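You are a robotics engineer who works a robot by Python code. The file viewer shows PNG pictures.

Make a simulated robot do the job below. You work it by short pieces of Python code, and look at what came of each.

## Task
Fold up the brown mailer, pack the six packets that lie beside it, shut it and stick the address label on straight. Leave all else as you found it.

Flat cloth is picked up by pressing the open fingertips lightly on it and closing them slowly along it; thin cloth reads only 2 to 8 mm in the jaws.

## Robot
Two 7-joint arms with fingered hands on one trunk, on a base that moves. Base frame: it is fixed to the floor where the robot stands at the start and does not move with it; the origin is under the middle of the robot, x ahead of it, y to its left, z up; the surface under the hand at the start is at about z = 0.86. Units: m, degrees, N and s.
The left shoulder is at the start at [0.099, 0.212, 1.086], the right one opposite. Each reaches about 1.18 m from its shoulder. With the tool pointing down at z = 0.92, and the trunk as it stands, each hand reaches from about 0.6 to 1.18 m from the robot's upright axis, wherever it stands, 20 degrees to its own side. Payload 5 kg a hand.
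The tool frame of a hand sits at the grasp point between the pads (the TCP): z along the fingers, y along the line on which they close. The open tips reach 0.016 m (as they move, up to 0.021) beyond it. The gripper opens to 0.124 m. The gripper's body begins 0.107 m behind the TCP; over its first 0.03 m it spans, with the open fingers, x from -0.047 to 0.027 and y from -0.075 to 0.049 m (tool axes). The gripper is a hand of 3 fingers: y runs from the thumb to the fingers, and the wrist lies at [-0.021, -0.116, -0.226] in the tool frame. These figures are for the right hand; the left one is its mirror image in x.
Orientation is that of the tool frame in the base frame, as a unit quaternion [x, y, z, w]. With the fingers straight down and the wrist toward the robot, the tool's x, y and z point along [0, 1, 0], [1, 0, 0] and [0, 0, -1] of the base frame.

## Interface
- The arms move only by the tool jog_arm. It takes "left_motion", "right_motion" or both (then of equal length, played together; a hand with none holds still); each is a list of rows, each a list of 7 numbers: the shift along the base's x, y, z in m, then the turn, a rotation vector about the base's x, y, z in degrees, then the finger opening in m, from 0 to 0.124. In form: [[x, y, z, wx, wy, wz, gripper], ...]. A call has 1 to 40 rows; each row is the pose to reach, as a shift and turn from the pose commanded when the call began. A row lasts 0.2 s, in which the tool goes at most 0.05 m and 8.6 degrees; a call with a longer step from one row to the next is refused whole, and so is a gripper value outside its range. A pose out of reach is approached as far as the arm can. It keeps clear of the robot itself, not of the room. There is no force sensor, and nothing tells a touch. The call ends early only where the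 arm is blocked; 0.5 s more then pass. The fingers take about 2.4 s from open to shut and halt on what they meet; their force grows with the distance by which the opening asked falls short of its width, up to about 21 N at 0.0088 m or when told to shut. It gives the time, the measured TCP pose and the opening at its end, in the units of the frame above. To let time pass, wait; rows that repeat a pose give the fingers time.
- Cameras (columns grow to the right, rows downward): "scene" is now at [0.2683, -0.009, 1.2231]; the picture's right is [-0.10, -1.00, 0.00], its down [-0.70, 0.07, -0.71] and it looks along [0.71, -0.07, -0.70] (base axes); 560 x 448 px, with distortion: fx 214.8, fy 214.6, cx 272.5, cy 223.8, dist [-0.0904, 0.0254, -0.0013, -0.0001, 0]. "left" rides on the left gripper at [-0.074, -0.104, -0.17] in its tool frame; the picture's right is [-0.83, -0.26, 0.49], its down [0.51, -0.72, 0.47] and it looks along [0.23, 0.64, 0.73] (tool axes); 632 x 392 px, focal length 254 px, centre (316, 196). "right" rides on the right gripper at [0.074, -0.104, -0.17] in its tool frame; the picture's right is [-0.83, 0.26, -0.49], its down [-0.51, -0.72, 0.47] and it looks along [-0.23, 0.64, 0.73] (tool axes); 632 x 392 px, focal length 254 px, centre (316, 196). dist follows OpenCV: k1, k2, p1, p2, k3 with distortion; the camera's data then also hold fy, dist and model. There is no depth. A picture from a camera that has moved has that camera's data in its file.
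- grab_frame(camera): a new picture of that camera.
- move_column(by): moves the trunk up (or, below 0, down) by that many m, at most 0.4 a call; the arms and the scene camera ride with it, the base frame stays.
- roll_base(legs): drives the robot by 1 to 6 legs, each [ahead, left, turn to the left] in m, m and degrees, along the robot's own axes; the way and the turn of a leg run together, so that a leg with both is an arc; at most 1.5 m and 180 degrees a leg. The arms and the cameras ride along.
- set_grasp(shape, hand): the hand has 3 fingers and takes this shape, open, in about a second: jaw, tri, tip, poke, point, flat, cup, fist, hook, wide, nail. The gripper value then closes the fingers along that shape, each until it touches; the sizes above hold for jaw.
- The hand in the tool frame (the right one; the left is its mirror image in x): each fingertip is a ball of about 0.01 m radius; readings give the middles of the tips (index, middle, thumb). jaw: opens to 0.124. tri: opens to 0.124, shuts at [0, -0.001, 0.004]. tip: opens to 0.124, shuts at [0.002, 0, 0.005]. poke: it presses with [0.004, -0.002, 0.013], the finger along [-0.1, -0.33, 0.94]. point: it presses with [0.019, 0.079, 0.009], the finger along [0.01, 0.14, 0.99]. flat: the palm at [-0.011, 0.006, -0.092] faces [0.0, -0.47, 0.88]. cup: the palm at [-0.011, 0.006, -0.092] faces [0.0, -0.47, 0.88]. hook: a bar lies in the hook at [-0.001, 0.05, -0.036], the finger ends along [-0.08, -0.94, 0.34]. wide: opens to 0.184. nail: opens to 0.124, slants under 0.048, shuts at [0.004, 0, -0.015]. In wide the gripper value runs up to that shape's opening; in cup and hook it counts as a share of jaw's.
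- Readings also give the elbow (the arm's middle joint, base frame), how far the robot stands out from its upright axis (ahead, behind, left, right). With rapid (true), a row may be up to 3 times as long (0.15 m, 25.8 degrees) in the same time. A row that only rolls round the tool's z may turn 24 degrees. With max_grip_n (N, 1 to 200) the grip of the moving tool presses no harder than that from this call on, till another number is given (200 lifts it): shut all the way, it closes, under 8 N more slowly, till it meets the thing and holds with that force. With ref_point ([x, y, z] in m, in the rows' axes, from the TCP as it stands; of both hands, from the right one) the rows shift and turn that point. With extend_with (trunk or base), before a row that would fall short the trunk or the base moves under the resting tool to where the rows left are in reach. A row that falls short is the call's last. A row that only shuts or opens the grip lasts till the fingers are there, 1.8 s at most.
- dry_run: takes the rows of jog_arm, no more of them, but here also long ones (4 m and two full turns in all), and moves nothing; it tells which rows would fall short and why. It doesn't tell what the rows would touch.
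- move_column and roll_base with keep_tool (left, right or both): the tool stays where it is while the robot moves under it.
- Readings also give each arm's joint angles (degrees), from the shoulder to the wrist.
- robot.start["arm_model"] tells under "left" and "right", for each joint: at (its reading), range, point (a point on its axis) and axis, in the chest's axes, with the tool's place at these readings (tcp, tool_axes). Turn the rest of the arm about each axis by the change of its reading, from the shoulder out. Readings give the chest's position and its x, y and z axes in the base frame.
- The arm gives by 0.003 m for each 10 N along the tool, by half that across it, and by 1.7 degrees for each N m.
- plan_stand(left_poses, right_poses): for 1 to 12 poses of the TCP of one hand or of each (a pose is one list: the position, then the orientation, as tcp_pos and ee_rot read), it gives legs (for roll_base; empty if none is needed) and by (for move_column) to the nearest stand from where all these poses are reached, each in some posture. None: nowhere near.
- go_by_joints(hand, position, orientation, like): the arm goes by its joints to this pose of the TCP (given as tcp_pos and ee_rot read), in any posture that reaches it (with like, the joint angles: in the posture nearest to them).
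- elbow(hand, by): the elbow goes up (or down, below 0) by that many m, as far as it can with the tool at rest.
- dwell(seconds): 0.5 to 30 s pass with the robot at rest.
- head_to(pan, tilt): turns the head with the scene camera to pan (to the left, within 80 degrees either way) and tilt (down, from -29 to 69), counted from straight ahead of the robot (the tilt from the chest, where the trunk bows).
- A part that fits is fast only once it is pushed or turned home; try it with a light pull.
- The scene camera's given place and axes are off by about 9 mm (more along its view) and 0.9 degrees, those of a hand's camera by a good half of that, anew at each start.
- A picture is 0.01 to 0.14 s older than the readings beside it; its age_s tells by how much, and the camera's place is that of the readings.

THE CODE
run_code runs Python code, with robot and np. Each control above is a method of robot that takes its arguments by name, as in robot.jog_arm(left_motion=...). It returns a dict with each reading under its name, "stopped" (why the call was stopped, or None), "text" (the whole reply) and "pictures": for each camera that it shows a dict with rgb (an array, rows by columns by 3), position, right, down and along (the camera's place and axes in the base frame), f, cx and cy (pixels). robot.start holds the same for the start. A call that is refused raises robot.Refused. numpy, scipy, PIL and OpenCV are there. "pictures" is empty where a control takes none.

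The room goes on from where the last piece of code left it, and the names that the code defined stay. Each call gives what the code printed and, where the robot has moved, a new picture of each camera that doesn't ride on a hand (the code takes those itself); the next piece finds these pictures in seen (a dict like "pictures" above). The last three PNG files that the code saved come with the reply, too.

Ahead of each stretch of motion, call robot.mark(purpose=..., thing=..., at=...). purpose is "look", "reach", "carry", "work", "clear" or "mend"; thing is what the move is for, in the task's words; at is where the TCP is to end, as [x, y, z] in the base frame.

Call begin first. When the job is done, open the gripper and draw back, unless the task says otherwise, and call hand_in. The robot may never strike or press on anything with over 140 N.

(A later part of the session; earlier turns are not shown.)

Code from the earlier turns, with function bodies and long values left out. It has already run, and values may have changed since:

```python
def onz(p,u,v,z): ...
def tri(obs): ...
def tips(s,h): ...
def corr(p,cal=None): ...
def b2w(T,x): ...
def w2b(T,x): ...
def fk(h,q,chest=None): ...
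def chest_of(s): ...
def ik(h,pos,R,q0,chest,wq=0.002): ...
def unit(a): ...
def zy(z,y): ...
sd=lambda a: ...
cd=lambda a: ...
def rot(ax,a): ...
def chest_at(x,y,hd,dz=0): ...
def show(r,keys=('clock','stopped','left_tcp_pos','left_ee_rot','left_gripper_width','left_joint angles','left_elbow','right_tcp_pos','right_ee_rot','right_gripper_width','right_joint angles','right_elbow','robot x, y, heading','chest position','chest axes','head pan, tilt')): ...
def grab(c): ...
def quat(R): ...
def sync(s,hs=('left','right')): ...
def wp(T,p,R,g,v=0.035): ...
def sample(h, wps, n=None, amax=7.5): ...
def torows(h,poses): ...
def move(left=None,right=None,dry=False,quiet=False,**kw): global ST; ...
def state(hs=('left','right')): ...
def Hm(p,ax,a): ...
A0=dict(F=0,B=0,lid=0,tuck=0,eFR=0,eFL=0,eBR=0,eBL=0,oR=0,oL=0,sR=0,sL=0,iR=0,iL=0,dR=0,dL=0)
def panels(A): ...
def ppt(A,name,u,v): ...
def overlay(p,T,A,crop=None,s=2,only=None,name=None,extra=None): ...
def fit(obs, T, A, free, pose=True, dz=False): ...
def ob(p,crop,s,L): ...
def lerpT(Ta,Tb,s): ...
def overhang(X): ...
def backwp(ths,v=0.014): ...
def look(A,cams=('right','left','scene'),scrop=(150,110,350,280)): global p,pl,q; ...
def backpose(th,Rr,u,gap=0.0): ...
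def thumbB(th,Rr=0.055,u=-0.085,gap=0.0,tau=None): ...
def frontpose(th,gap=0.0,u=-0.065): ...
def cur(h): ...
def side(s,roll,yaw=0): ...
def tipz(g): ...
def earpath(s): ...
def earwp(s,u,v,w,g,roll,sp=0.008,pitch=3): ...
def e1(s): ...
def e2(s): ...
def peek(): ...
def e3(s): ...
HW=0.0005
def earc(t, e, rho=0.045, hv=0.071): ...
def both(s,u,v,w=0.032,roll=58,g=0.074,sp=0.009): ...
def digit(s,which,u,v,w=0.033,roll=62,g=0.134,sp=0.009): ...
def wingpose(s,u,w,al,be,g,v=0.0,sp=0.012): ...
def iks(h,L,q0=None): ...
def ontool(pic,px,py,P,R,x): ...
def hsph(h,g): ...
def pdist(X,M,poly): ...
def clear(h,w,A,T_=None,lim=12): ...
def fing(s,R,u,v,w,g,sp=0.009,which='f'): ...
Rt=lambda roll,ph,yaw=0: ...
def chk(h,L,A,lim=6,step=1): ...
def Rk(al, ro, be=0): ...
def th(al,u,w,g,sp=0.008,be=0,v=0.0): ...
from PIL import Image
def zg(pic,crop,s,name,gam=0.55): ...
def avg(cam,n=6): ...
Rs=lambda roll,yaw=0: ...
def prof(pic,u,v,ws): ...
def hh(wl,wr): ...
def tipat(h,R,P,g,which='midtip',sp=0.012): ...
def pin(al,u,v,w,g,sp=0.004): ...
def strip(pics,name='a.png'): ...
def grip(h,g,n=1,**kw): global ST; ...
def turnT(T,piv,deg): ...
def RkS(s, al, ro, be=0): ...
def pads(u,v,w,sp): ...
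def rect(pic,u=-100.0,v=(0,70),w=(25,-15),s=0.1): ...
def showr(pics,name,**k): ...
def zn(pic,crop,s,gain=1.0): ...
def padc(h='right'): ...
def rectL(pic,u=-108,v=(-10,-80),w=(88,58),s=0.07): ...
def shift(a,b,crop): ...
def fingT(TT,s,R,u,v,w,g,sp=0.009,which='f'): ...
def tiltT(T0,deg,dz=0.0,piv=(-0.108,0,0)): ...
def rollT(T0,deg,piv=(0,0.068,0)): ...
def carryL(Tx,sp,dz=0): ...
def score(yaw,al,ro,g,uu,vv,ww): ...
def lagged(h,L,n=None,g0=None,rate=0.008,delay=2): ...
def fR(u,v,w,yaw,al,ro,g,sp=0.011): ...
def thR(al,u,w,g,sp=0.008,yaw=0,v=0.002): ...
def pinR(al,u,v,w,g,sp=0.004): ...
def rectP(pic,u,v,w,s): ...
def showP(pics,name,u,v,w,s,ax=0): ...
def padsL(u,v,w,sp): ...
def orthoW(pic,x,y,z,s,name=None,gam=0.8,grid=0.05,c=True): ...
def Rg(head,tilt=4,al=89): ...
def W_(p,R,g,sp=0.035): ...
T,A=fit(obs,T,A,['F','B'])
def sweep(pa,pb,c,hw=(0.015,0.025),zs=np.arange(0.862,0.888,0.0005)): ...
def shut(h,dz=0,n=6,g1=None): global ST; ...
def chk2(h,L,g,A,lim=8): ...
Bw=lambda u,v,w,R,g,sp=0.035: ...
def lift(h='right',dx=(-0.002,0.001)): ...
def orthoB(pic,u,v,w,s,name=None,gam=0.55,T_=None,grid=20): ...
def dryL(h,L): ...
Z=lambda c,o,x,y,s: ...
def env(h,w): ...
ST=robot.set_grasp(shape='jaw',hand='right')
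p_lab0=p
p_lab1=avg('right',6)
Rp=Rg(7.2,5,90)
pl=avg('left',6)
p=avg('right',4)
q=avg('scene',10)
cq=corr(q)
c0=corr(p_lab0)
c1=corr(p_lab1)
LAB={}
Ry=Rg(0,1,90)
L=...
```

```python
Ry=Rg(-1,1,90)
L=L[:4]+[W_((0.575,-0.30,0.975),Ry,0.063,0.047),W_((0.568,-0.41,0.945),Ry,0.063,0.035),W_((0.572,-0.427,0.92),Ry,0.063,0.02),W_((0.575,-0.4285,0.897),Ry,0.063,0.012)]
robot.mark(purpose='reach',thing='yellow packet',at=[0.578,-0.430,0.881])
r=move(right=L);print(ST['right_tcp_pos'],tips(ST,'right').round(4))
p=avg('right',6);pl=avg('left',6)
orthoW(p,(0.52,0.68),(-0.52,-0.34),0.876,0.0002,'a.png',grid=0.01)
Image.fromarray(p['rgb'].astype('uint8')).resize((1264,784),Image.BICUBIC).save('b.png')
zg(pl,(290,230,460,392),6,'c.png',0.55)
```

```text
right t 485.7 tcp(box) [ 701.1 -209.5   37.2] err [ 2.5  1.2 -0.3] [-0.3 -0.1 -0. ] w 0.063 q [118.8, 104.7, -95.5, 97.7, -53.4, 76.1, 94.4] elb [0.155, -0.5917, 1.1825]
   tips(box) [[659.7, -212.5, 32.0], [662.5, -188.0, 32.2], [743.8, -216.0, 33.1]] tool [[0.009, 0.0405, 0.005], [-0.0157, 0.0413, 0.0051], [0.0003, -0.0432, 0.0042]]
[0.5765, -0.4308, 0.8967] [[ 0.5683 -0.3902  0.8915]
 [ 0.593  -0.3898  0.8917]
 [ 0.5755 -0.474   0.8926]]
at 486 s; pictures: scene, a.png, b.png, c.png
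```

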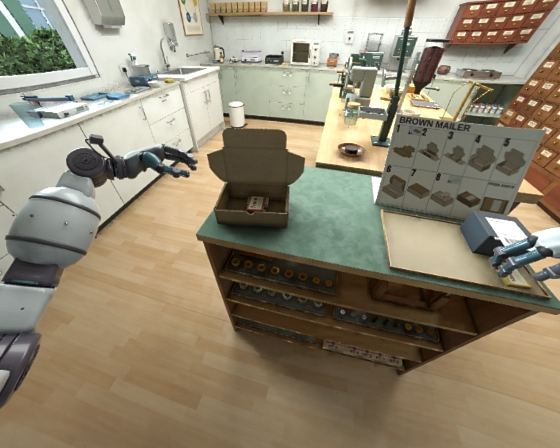

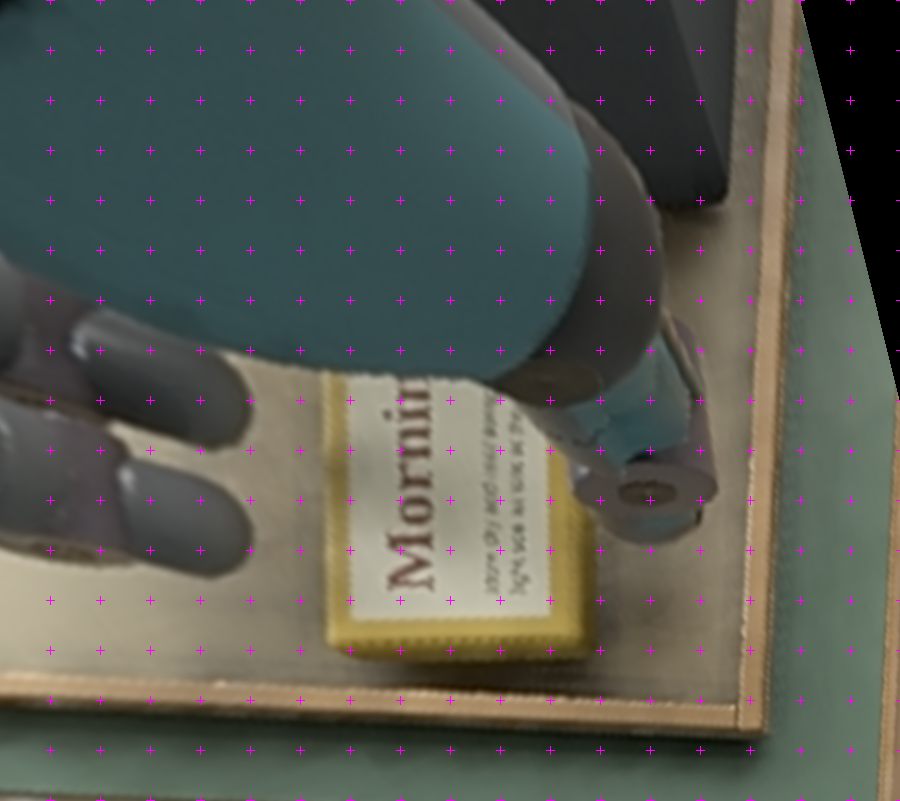

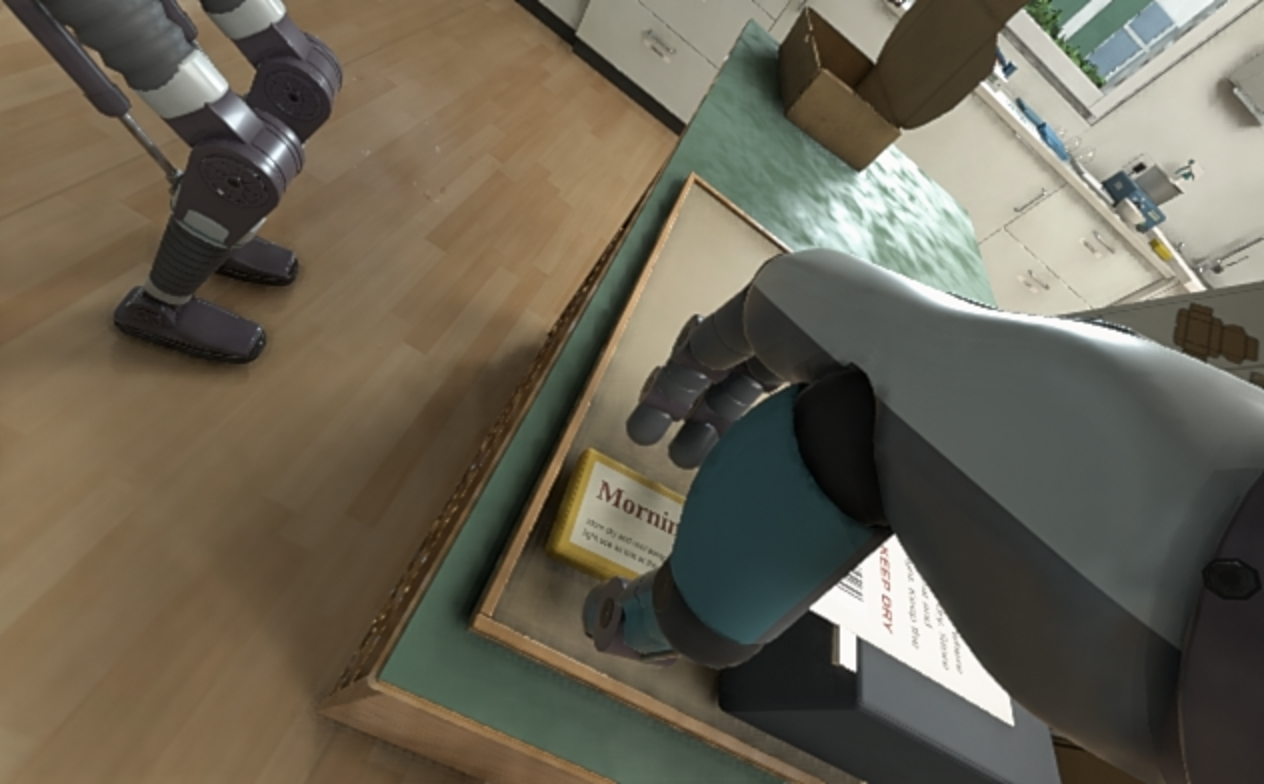

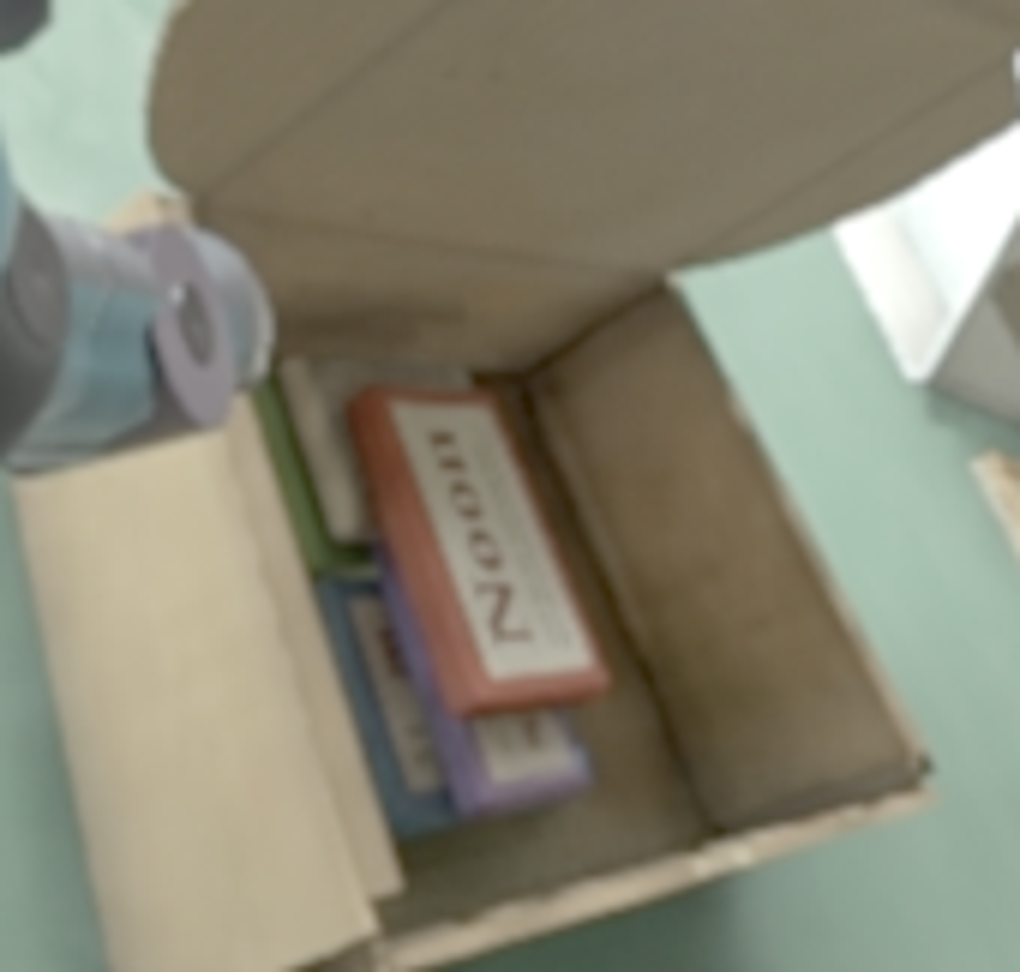

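```python
p_y0=p
Ry=Rg(0.5,1,90)
r=move(right=[W_((0.5775,-0.4272,0.8815),Ry,0.063,0.007)]);print(ST['right_tcp_pos'],tips(ST,'right').round(4))
r=shut('right',0,5)
p=avg('right',3);zg(p,(250,160,390,370),5,'a.png',0.8)
if ST['right_gripper_width']>0.044:
    robot.mark(purpose='carry',thing='yellow packet',at=b2w(T,(0,-0.005,0.053)).round(3).tolist())
    r=lift(dx=(-0.003,0.008))
    p=avg('right',3);zg(p,(250,160,390,370),5,'b.png',0.8)
```

```text
right t 486.5 tcp(box) [ 699.6 -207.3   22.8] err [1.9 0.8 0.8] [-0.2 -0.1  0.1] w 0.063 q [117.9, 103.8, -96.5, 97.1, -53.0, 75.4, 92.1] elb [0.1635, -0.5931, 1.1841]
   tips(box) [[658.3, -211.5, 17.6], [660.4, -186.8, 17.8], [742.5, -212.6, 18.7]] tool [[0.009, 0.0405, 0.005], [-0.0157, 0.0413, 0.0051], [0.0003, -0.0432, 0.0042]]
[0.5785, -0.429, 0.8823] [[ 0.5692 -0.3886  0.8771]
 [ 0.5939 -0.3876  0.8773]
 [ 0.5787 -0.4722  0.8782]]
right t 487.7 tcp(box) [ 700.  -207.4   23.3] err [2.3 0.6 1.3] [-0.2 -0.1  0.1] w 0.0485 q [118.0, 103.8, -96.5, 97.1, -53.0, 75.4, 92.1] elb [0.1629, -0.5944, 1.1829]
   tips(box) [[665.5, -210.9, 17.6], [668.1, -188.4, 18.5], [735.3, -211.5, 18.9]] tool [[0.0075, 0.0338, 0.0055], [-0.0151, 0.0339, 0.0049], [0.0, -0.0356, 0.0045]]
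[0.5784, -0.4294, 0.8828] [[0.5706, -0.3957, 0.8771], [0.5932, -0.3954, 0.878], [0.5788, -0.465, 0.8784]]
right t 488.7 tcp(box) [ 690.8 -208.9   49.5] err [ 1.5  1.1 -0.5] [-0.2 -0.2  0.1] w 0.0479 q [119.6, 104.6, -94.4, 98.9, -53.8, 77.7, 95.3] elb [0.1568, -0.5952, 1.1832]
   tips(box) [[657.1, -212.7, 43.8], [658.9, -189.9, 44.7], [725.5, -212.8, 46.4]] tool [[0.0078, 0.033, 0.0055], [-0.0151, 0.0339, 0.0049], [-0.0001, -0.0349, 0.0032]]
at 489 s; pictures: scene, a.png, b.png
```

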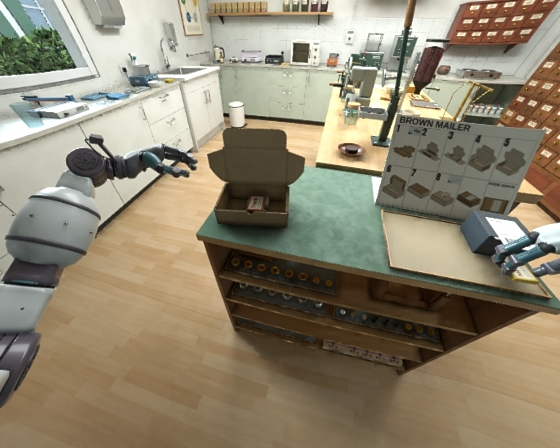

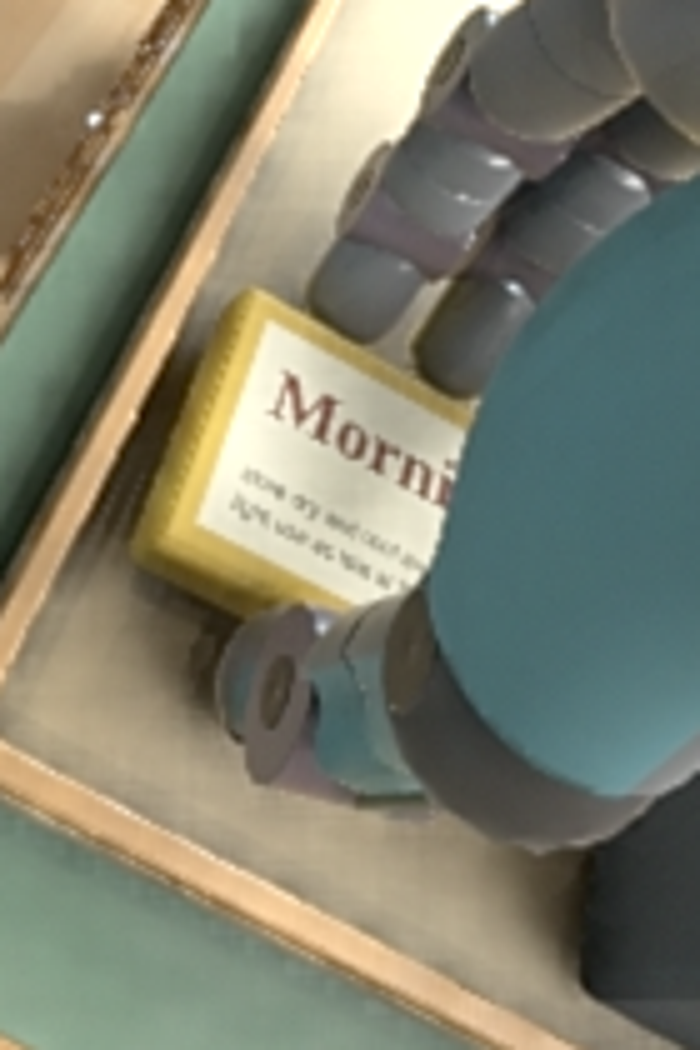

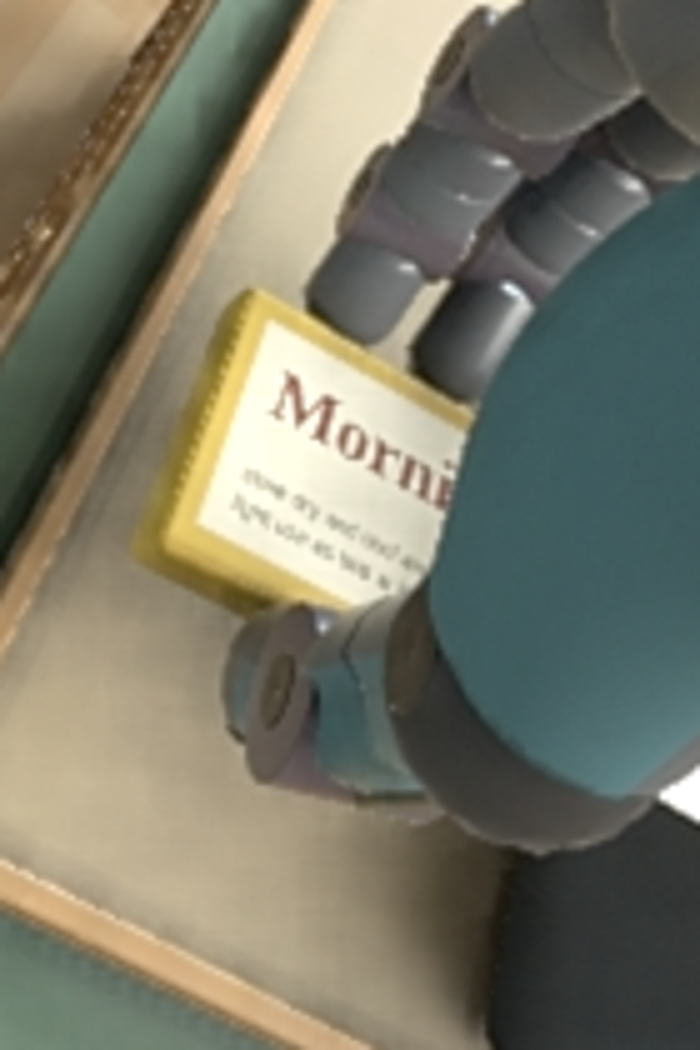

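```python
Rp=Rg(7.2,2.5,90)
L=[W_((0.574,-0.36,0.915),Ry,0,0.025),W_((0.582,-0.27,0.935),Ry,0,0.035),W_((0.61,-0.08,0.96),Rg(3,1,90),0,0.04),Bw(160,-18,115,Rg(6,2,90),0,0.04),Bw(30,-8,110,Rp,0,0.03),Bw(1,-6,90,Rp,0,0.018),Bw(-1,-5,66,Rp,0,0.015),Bw(-1,-5,53,Rp,0,0.007)]
chk2('right',L,0.05,A)
r=move(right=L)
p=avg('right',4);zg(p,(200,160,390,370),4,'a.png',0.6)
pl=avg('left',6);zg(pl,(290,230,460,392),6,'b.png',0.5)
orthoB(p,(-70.,80.),(-80.,80.),46,0.2,'c.png')
```

```text
right t 494.2 tcp(box) [ 0.3 -5.6 53.4] err [ 1.3 -0.6  0.4] [-0.3 -0.2 -0.1] w 0.0479 q [120.0, 36.3, -93.0, 92.2, -76.0, 52.3, 150.4] elb [0.5626, -0.2343, 1.1697]
   tips(box) [[-32.7, -13.1, 47.5], [-33.5, 9.7, 48.9], [35.2, -5.5, 50.4]] tool [[0.0078, 0.033, 0.0055], [-0.0151, 0.0339, 0.0049], [-0.0001, -0.0349, 0.0032]]
at 494 s; pictures: scene, a.png, b.png, c.png
```

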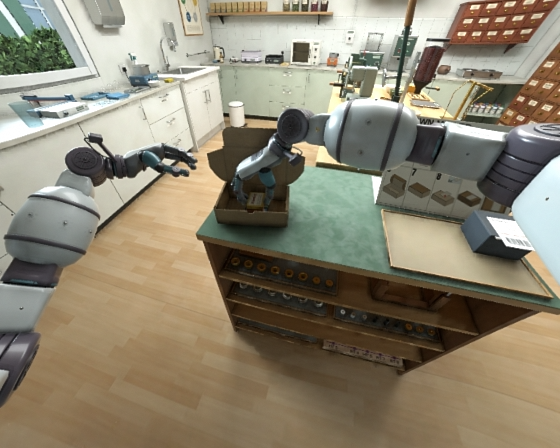

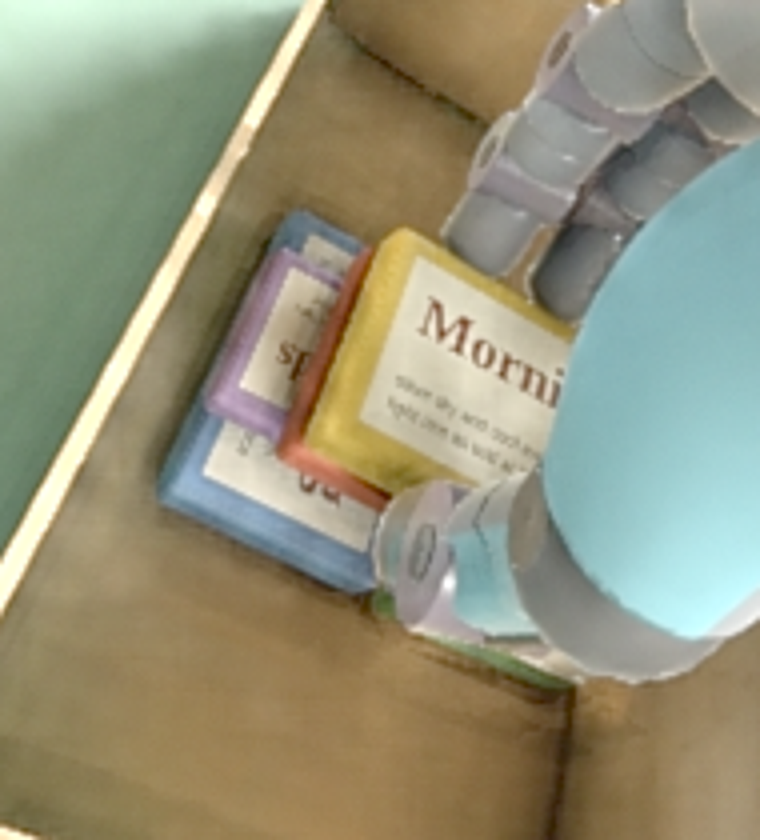

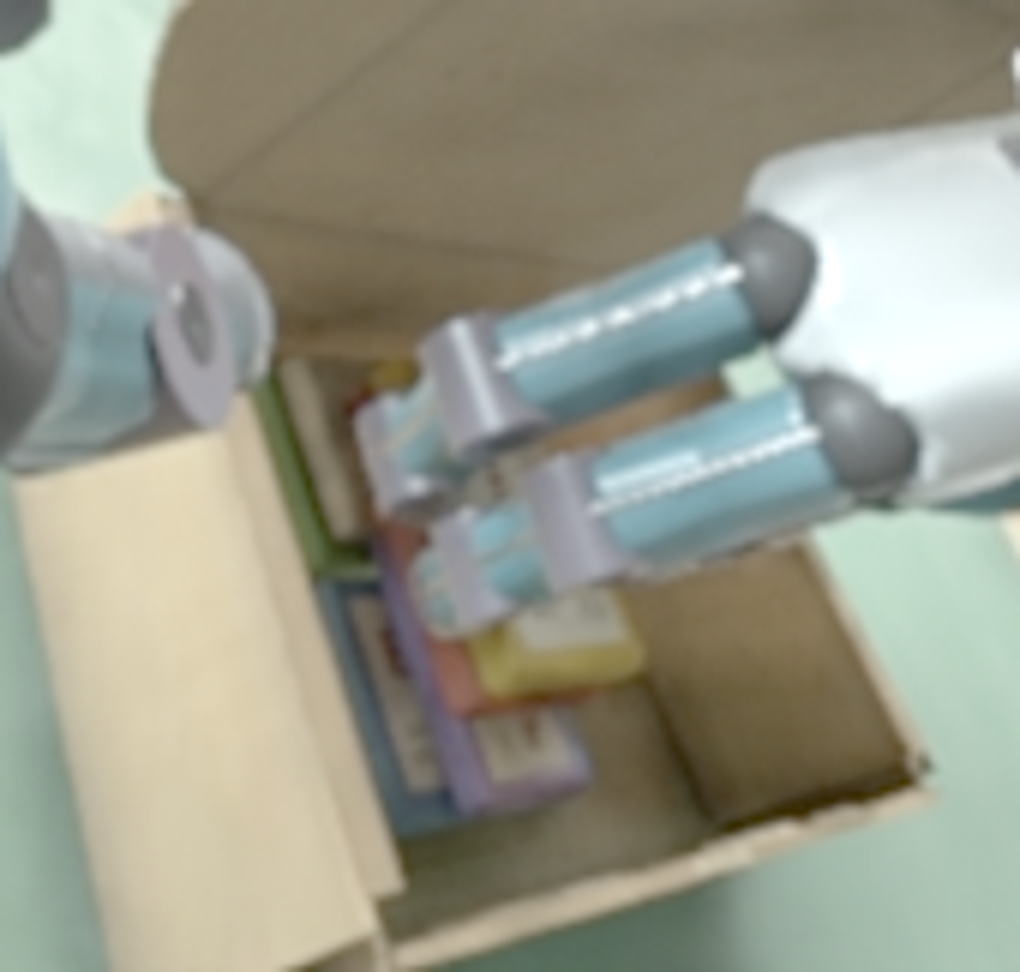

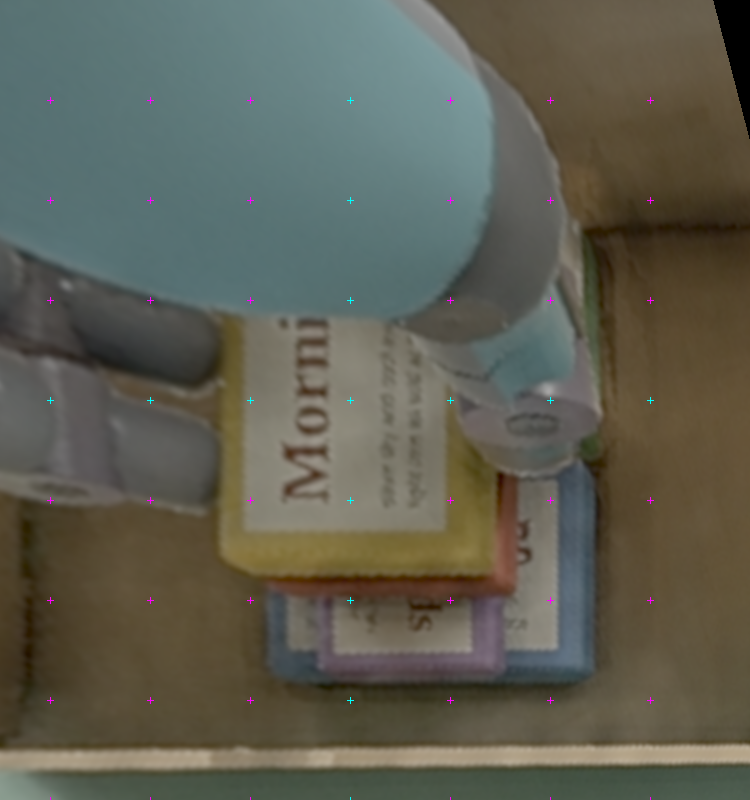

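```python
robot.mark(purpose='clear',thing='yellow packet',at=b2w(T,(0,-0.005,0.053)).round(3).tolist())
r=grip('right',0.066)
p=avg('right',10);pl=avg('left',12);q=avg('scene',10)
orthoB(p,(-110.,110.),(-85.,80.),3,0.2,'a.png')
print(A0)
zg(pl,(370,270,440,380),10,'b.png',0.5)
zg(p_y0,(380,0,520,100),8,'c.png',0.6)
```

```text
right t 495.6 tcp(box) [ 0.5 -5.6 52.9] err [ 1.5 -0.6 -0.1] [-0.2 -0.4 -0.2] w 0.0646 q [120.0, 36.3, -93.0, 92.2, -76.0, 52.3, 150.4] elb [0.5626, -0.2343, 1.1697]
   tips(box) [[-41.6, -13.4, 47.6], [-41.3, 9.5, 47.7], [44.8, -5.5, 49.2]] tool [[0.0082, 0.0421, 0.0047], [-0.0147, 0.0419, 0.0055], [-0.0001, -0.0443, 0.004]]
{'F': 0, 'B': 0, 'lid': 0, 'tuck': 0, 'eFR': 0, 'eFL': 0, 'eBR': 0, 'eBL': 0, 'oR': 0, 'oL': 0, 'sR': 0, 'sL': 0, 'iR': 0, 'iL': 0, 'dR': 0, 'dL': 0}
at 496 s; pictures: scene, a.png, b.png, c.png
```

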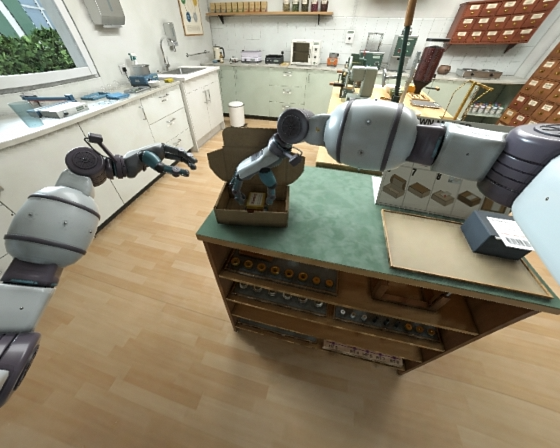

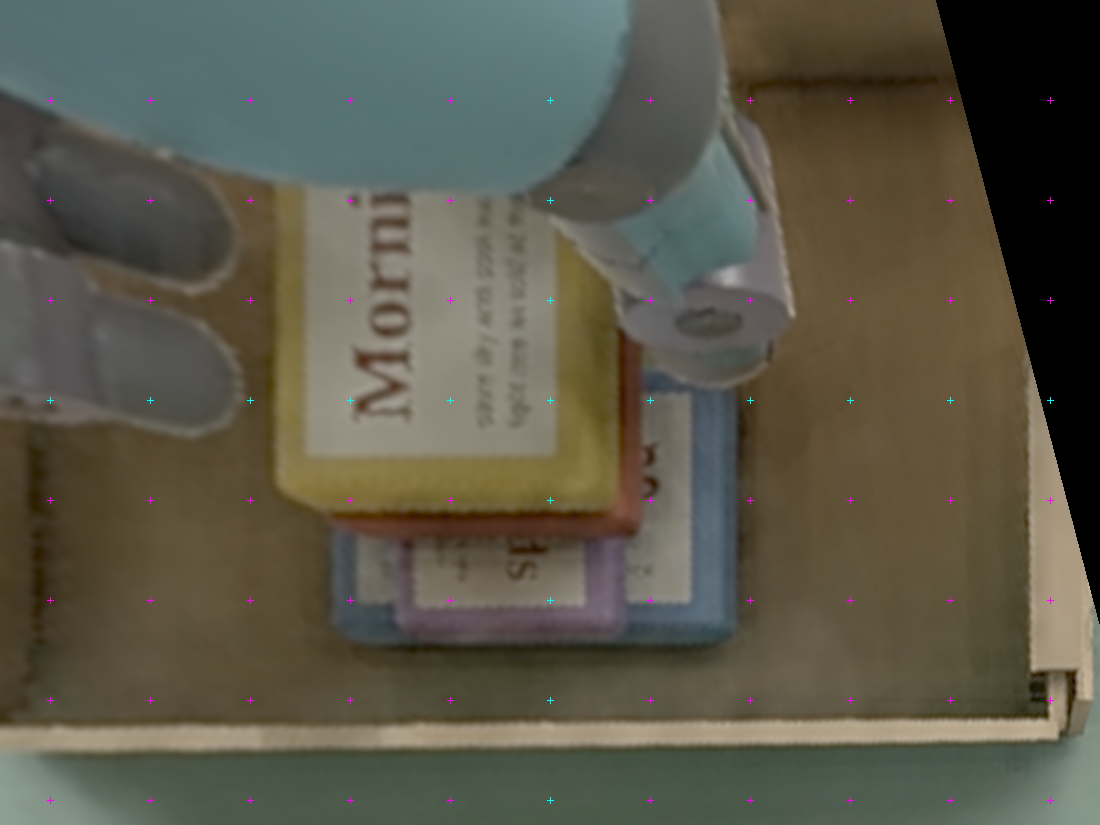

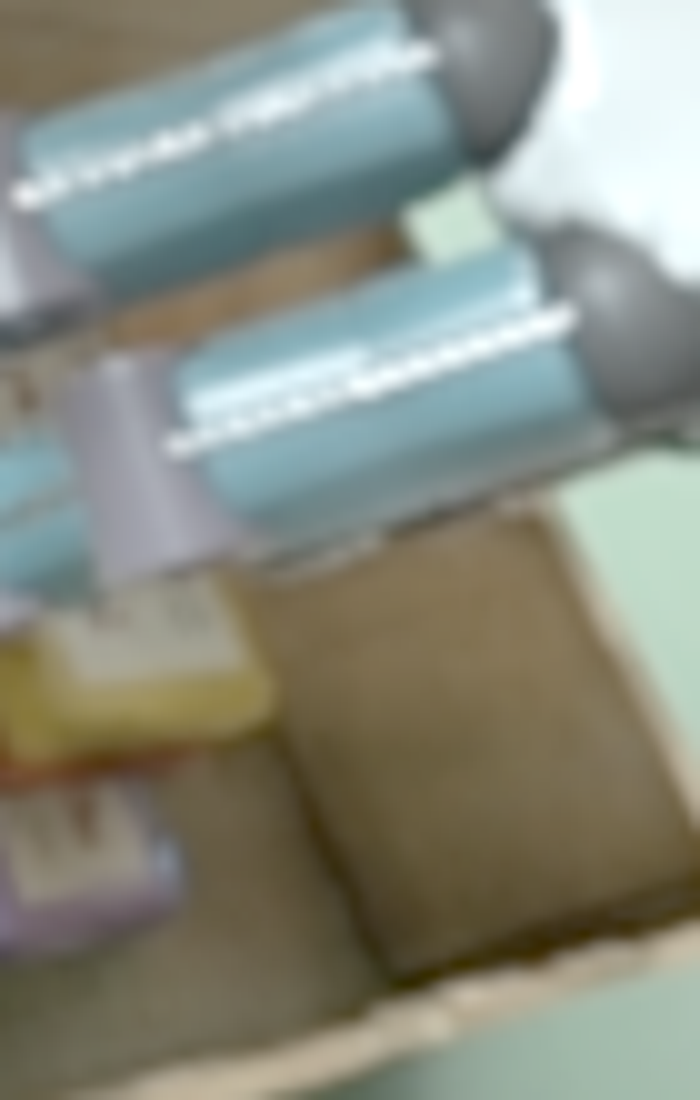

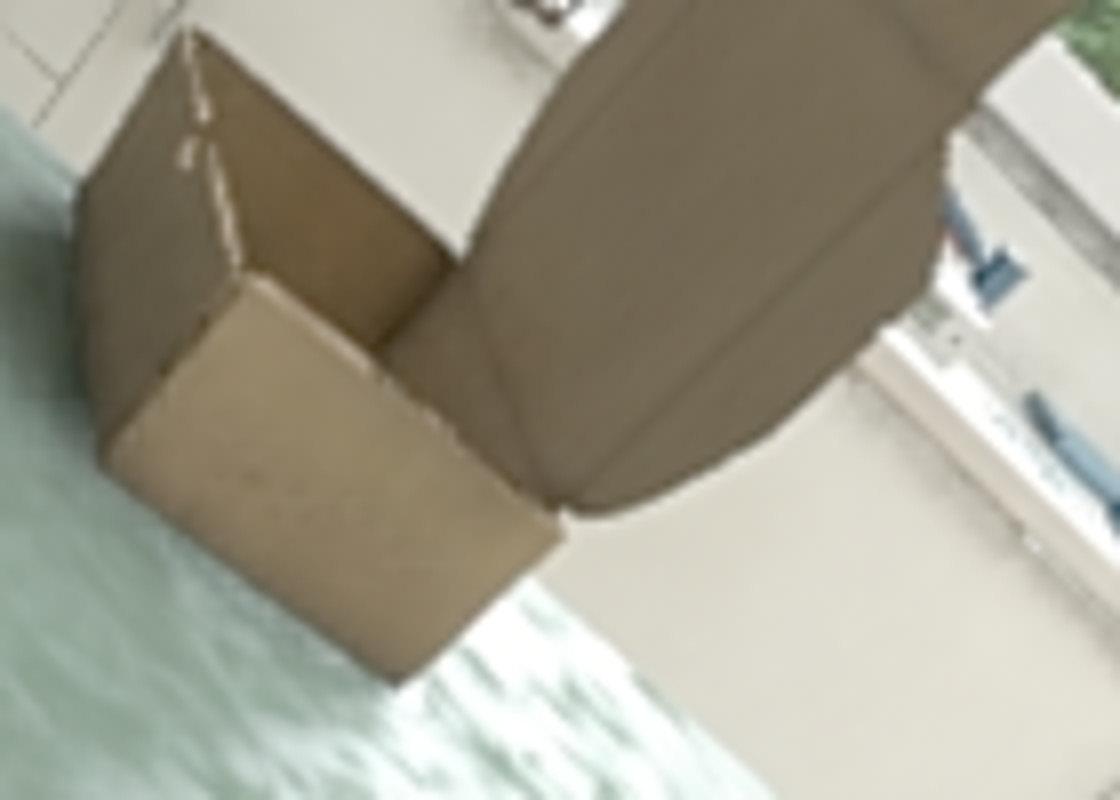

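```python
print(HW)
look(A,cams=('left','scene'),scrop=(190,110,330,240))
pl=avg('left',8);zg(pl,(305,165,505,295),6,'a.png',0.6)
o=overlay(grab('left'),T,A,(305,165,505,295),6,name='b.png')
o=overlay(grab('scene'),T,A,(190,110,330,240),7,name='c.png')
```

```text
0.0005
at 496 s; pictures: a.png, b.png, c.png
```

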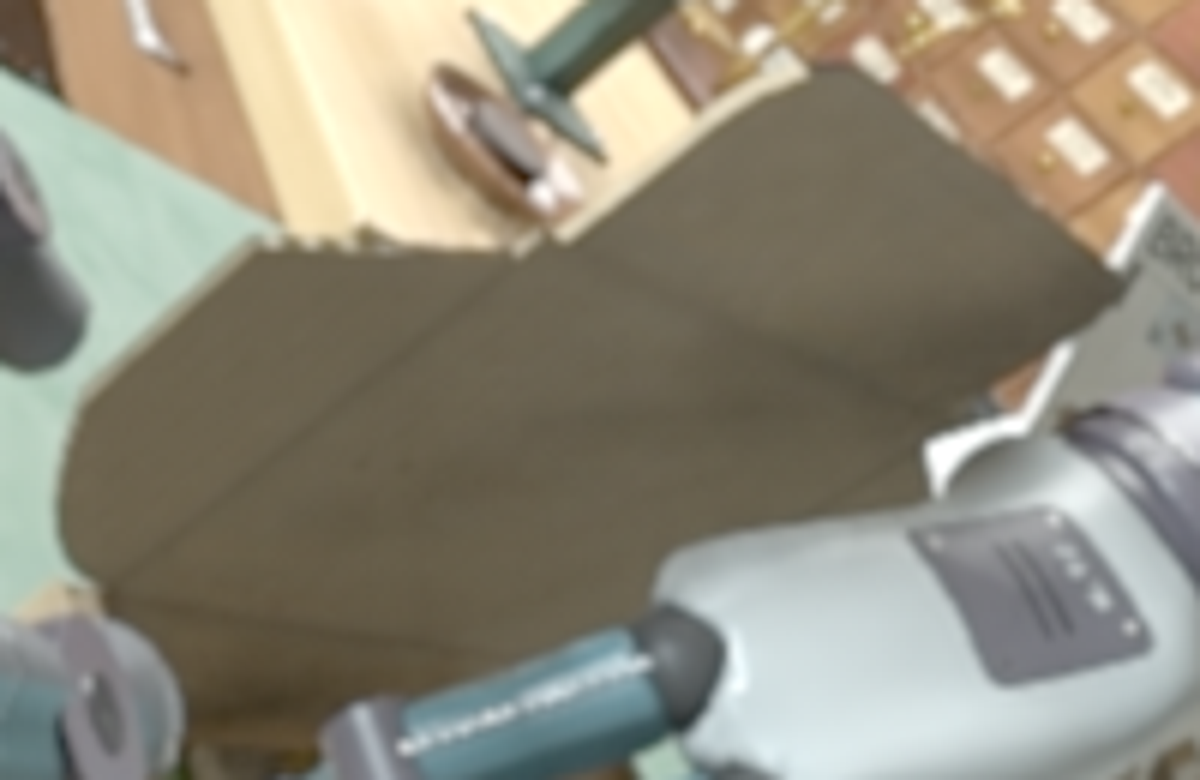

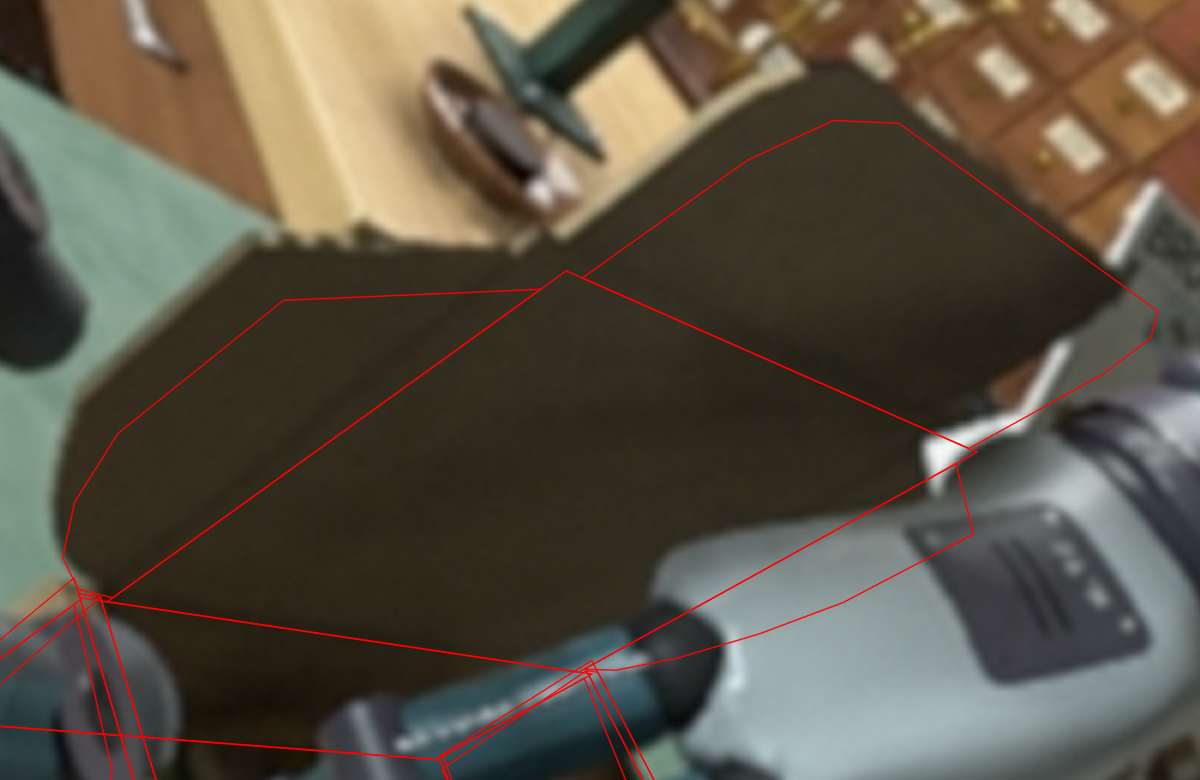

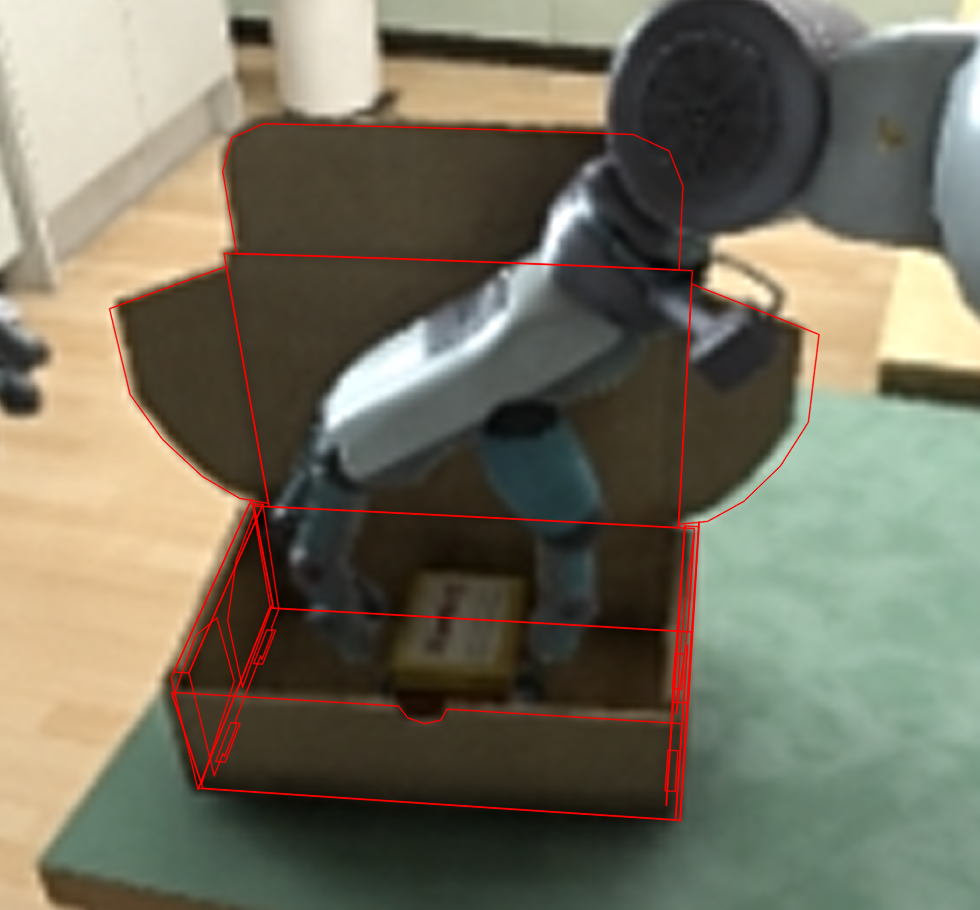

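```python
q=avg('scene',8)
oL=ob(pl,(305,165),6,[(565,245,'tuck',-93,262),(520,257,'lid',-98.5,256),(258,250,'dL',-153,237),(82,412,'dL',-153,194),(940,420,'tuck',93,262),(855,65,'tuck',-73,318),(1122,283,'tuck',73,318),(105,592,'lid',-98.5,131)])
oS=ob(q,(190,110),7,[(262,126,'tuck',-73,318),(115,303,'dL',-153,237),(131,395,'dL',-153,194),(803,322,'dR',153,237),(795,412,'dR',153,194),(200,790,'base',-108,-67),(680,820,'base',108,-67),(235,254,'tuck',-93,262)])
oR=ob(p_y0,(380,0),8,[(940,270,'dR',153,237),(770,435,'dR',153,194),(975,110,'tuck',93,262),(555,508,'lid',98.5,131),(398,685,'base',108,67),(100,458,'base',108,-67),(245,272,'F',106,-131),(190,32,'F',-106,-131)])
T2,A2=fit(oL+oS+oR,T,A,['B','lid','tuck','dL','dR','F'])
T3,A3=fit(oL+oS+oR,T,A,['B','lid','tuck','dL','dR','F'],pose=False)
overlay(grab('left'),T3,A3,(305,165,505,295),6,name='b.png');overlay(grab('scene'),T3,A3,(190,110,330,240),7,name='c.png')
x=dict(p_y0);x['rgb']=x['rgb'].astype('uint8');overlay(x,T3,A3,(380,0,520,100),8,name='a.png');
```

```text
pose [695.8 292.9   7.6 859.5] {'B': 92.1, 'lid': -2.2, 'tuck': -0.7, 'dL': 1.8, 'dR': 0.4, 'F': 89.5} res [-1.1, -0.0, -0.4, 0.1, 0.0, 1.0, 3.0, -2.0, 1.0, 0.0, 0.5, 1.8, -0.3, -2.2, -0.9, 1.1, 0.4, -1.9, -0.7, -0.7, -0.3, -1.3, 1.4, 0.2, 1.1, 0.1, -0.7, -0.2, -0.5, -0.2, 0.1, -1.2, 1.5, -1.1, 2.9, -3.4, 0.7, -3.1, 0.3, -0.0, 0.3, 0.3, -0.4, 0.2, 0.8, -0.9, 0.7, -1.3]
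pose [696.  291.1   7.2 859.5] {'B': 92.2, 'lid': -2.6, 'tuck': -0.8, 'dL': 1.9, 'dR': 0.5, 'F': 89.3} res [-0.6, -0.3, 0.2, -0.2, 1.0, 0.7, 4.2, -2.3, 1.5, 0.2, 0.5, 1.5, -0.2, -2.2, 0.2, 1.0, 1.3, -2.1, 0.1, -0.8, 0.4, -1.4, 2.2, 0.3, 1.8, 0.3, -0.3, -0.3, -0.1, -0.0, 0.9, -1.4, 1.7, -0.8, 2.9, -3.2, 1.1, -2.7, 0.3, 0.2, 0.2, 0.6, -0.6, 0.3, 0.6, -0.9, 0.8, -1.1]
at 496 s; pictures: b.png, c.png, a.png
```

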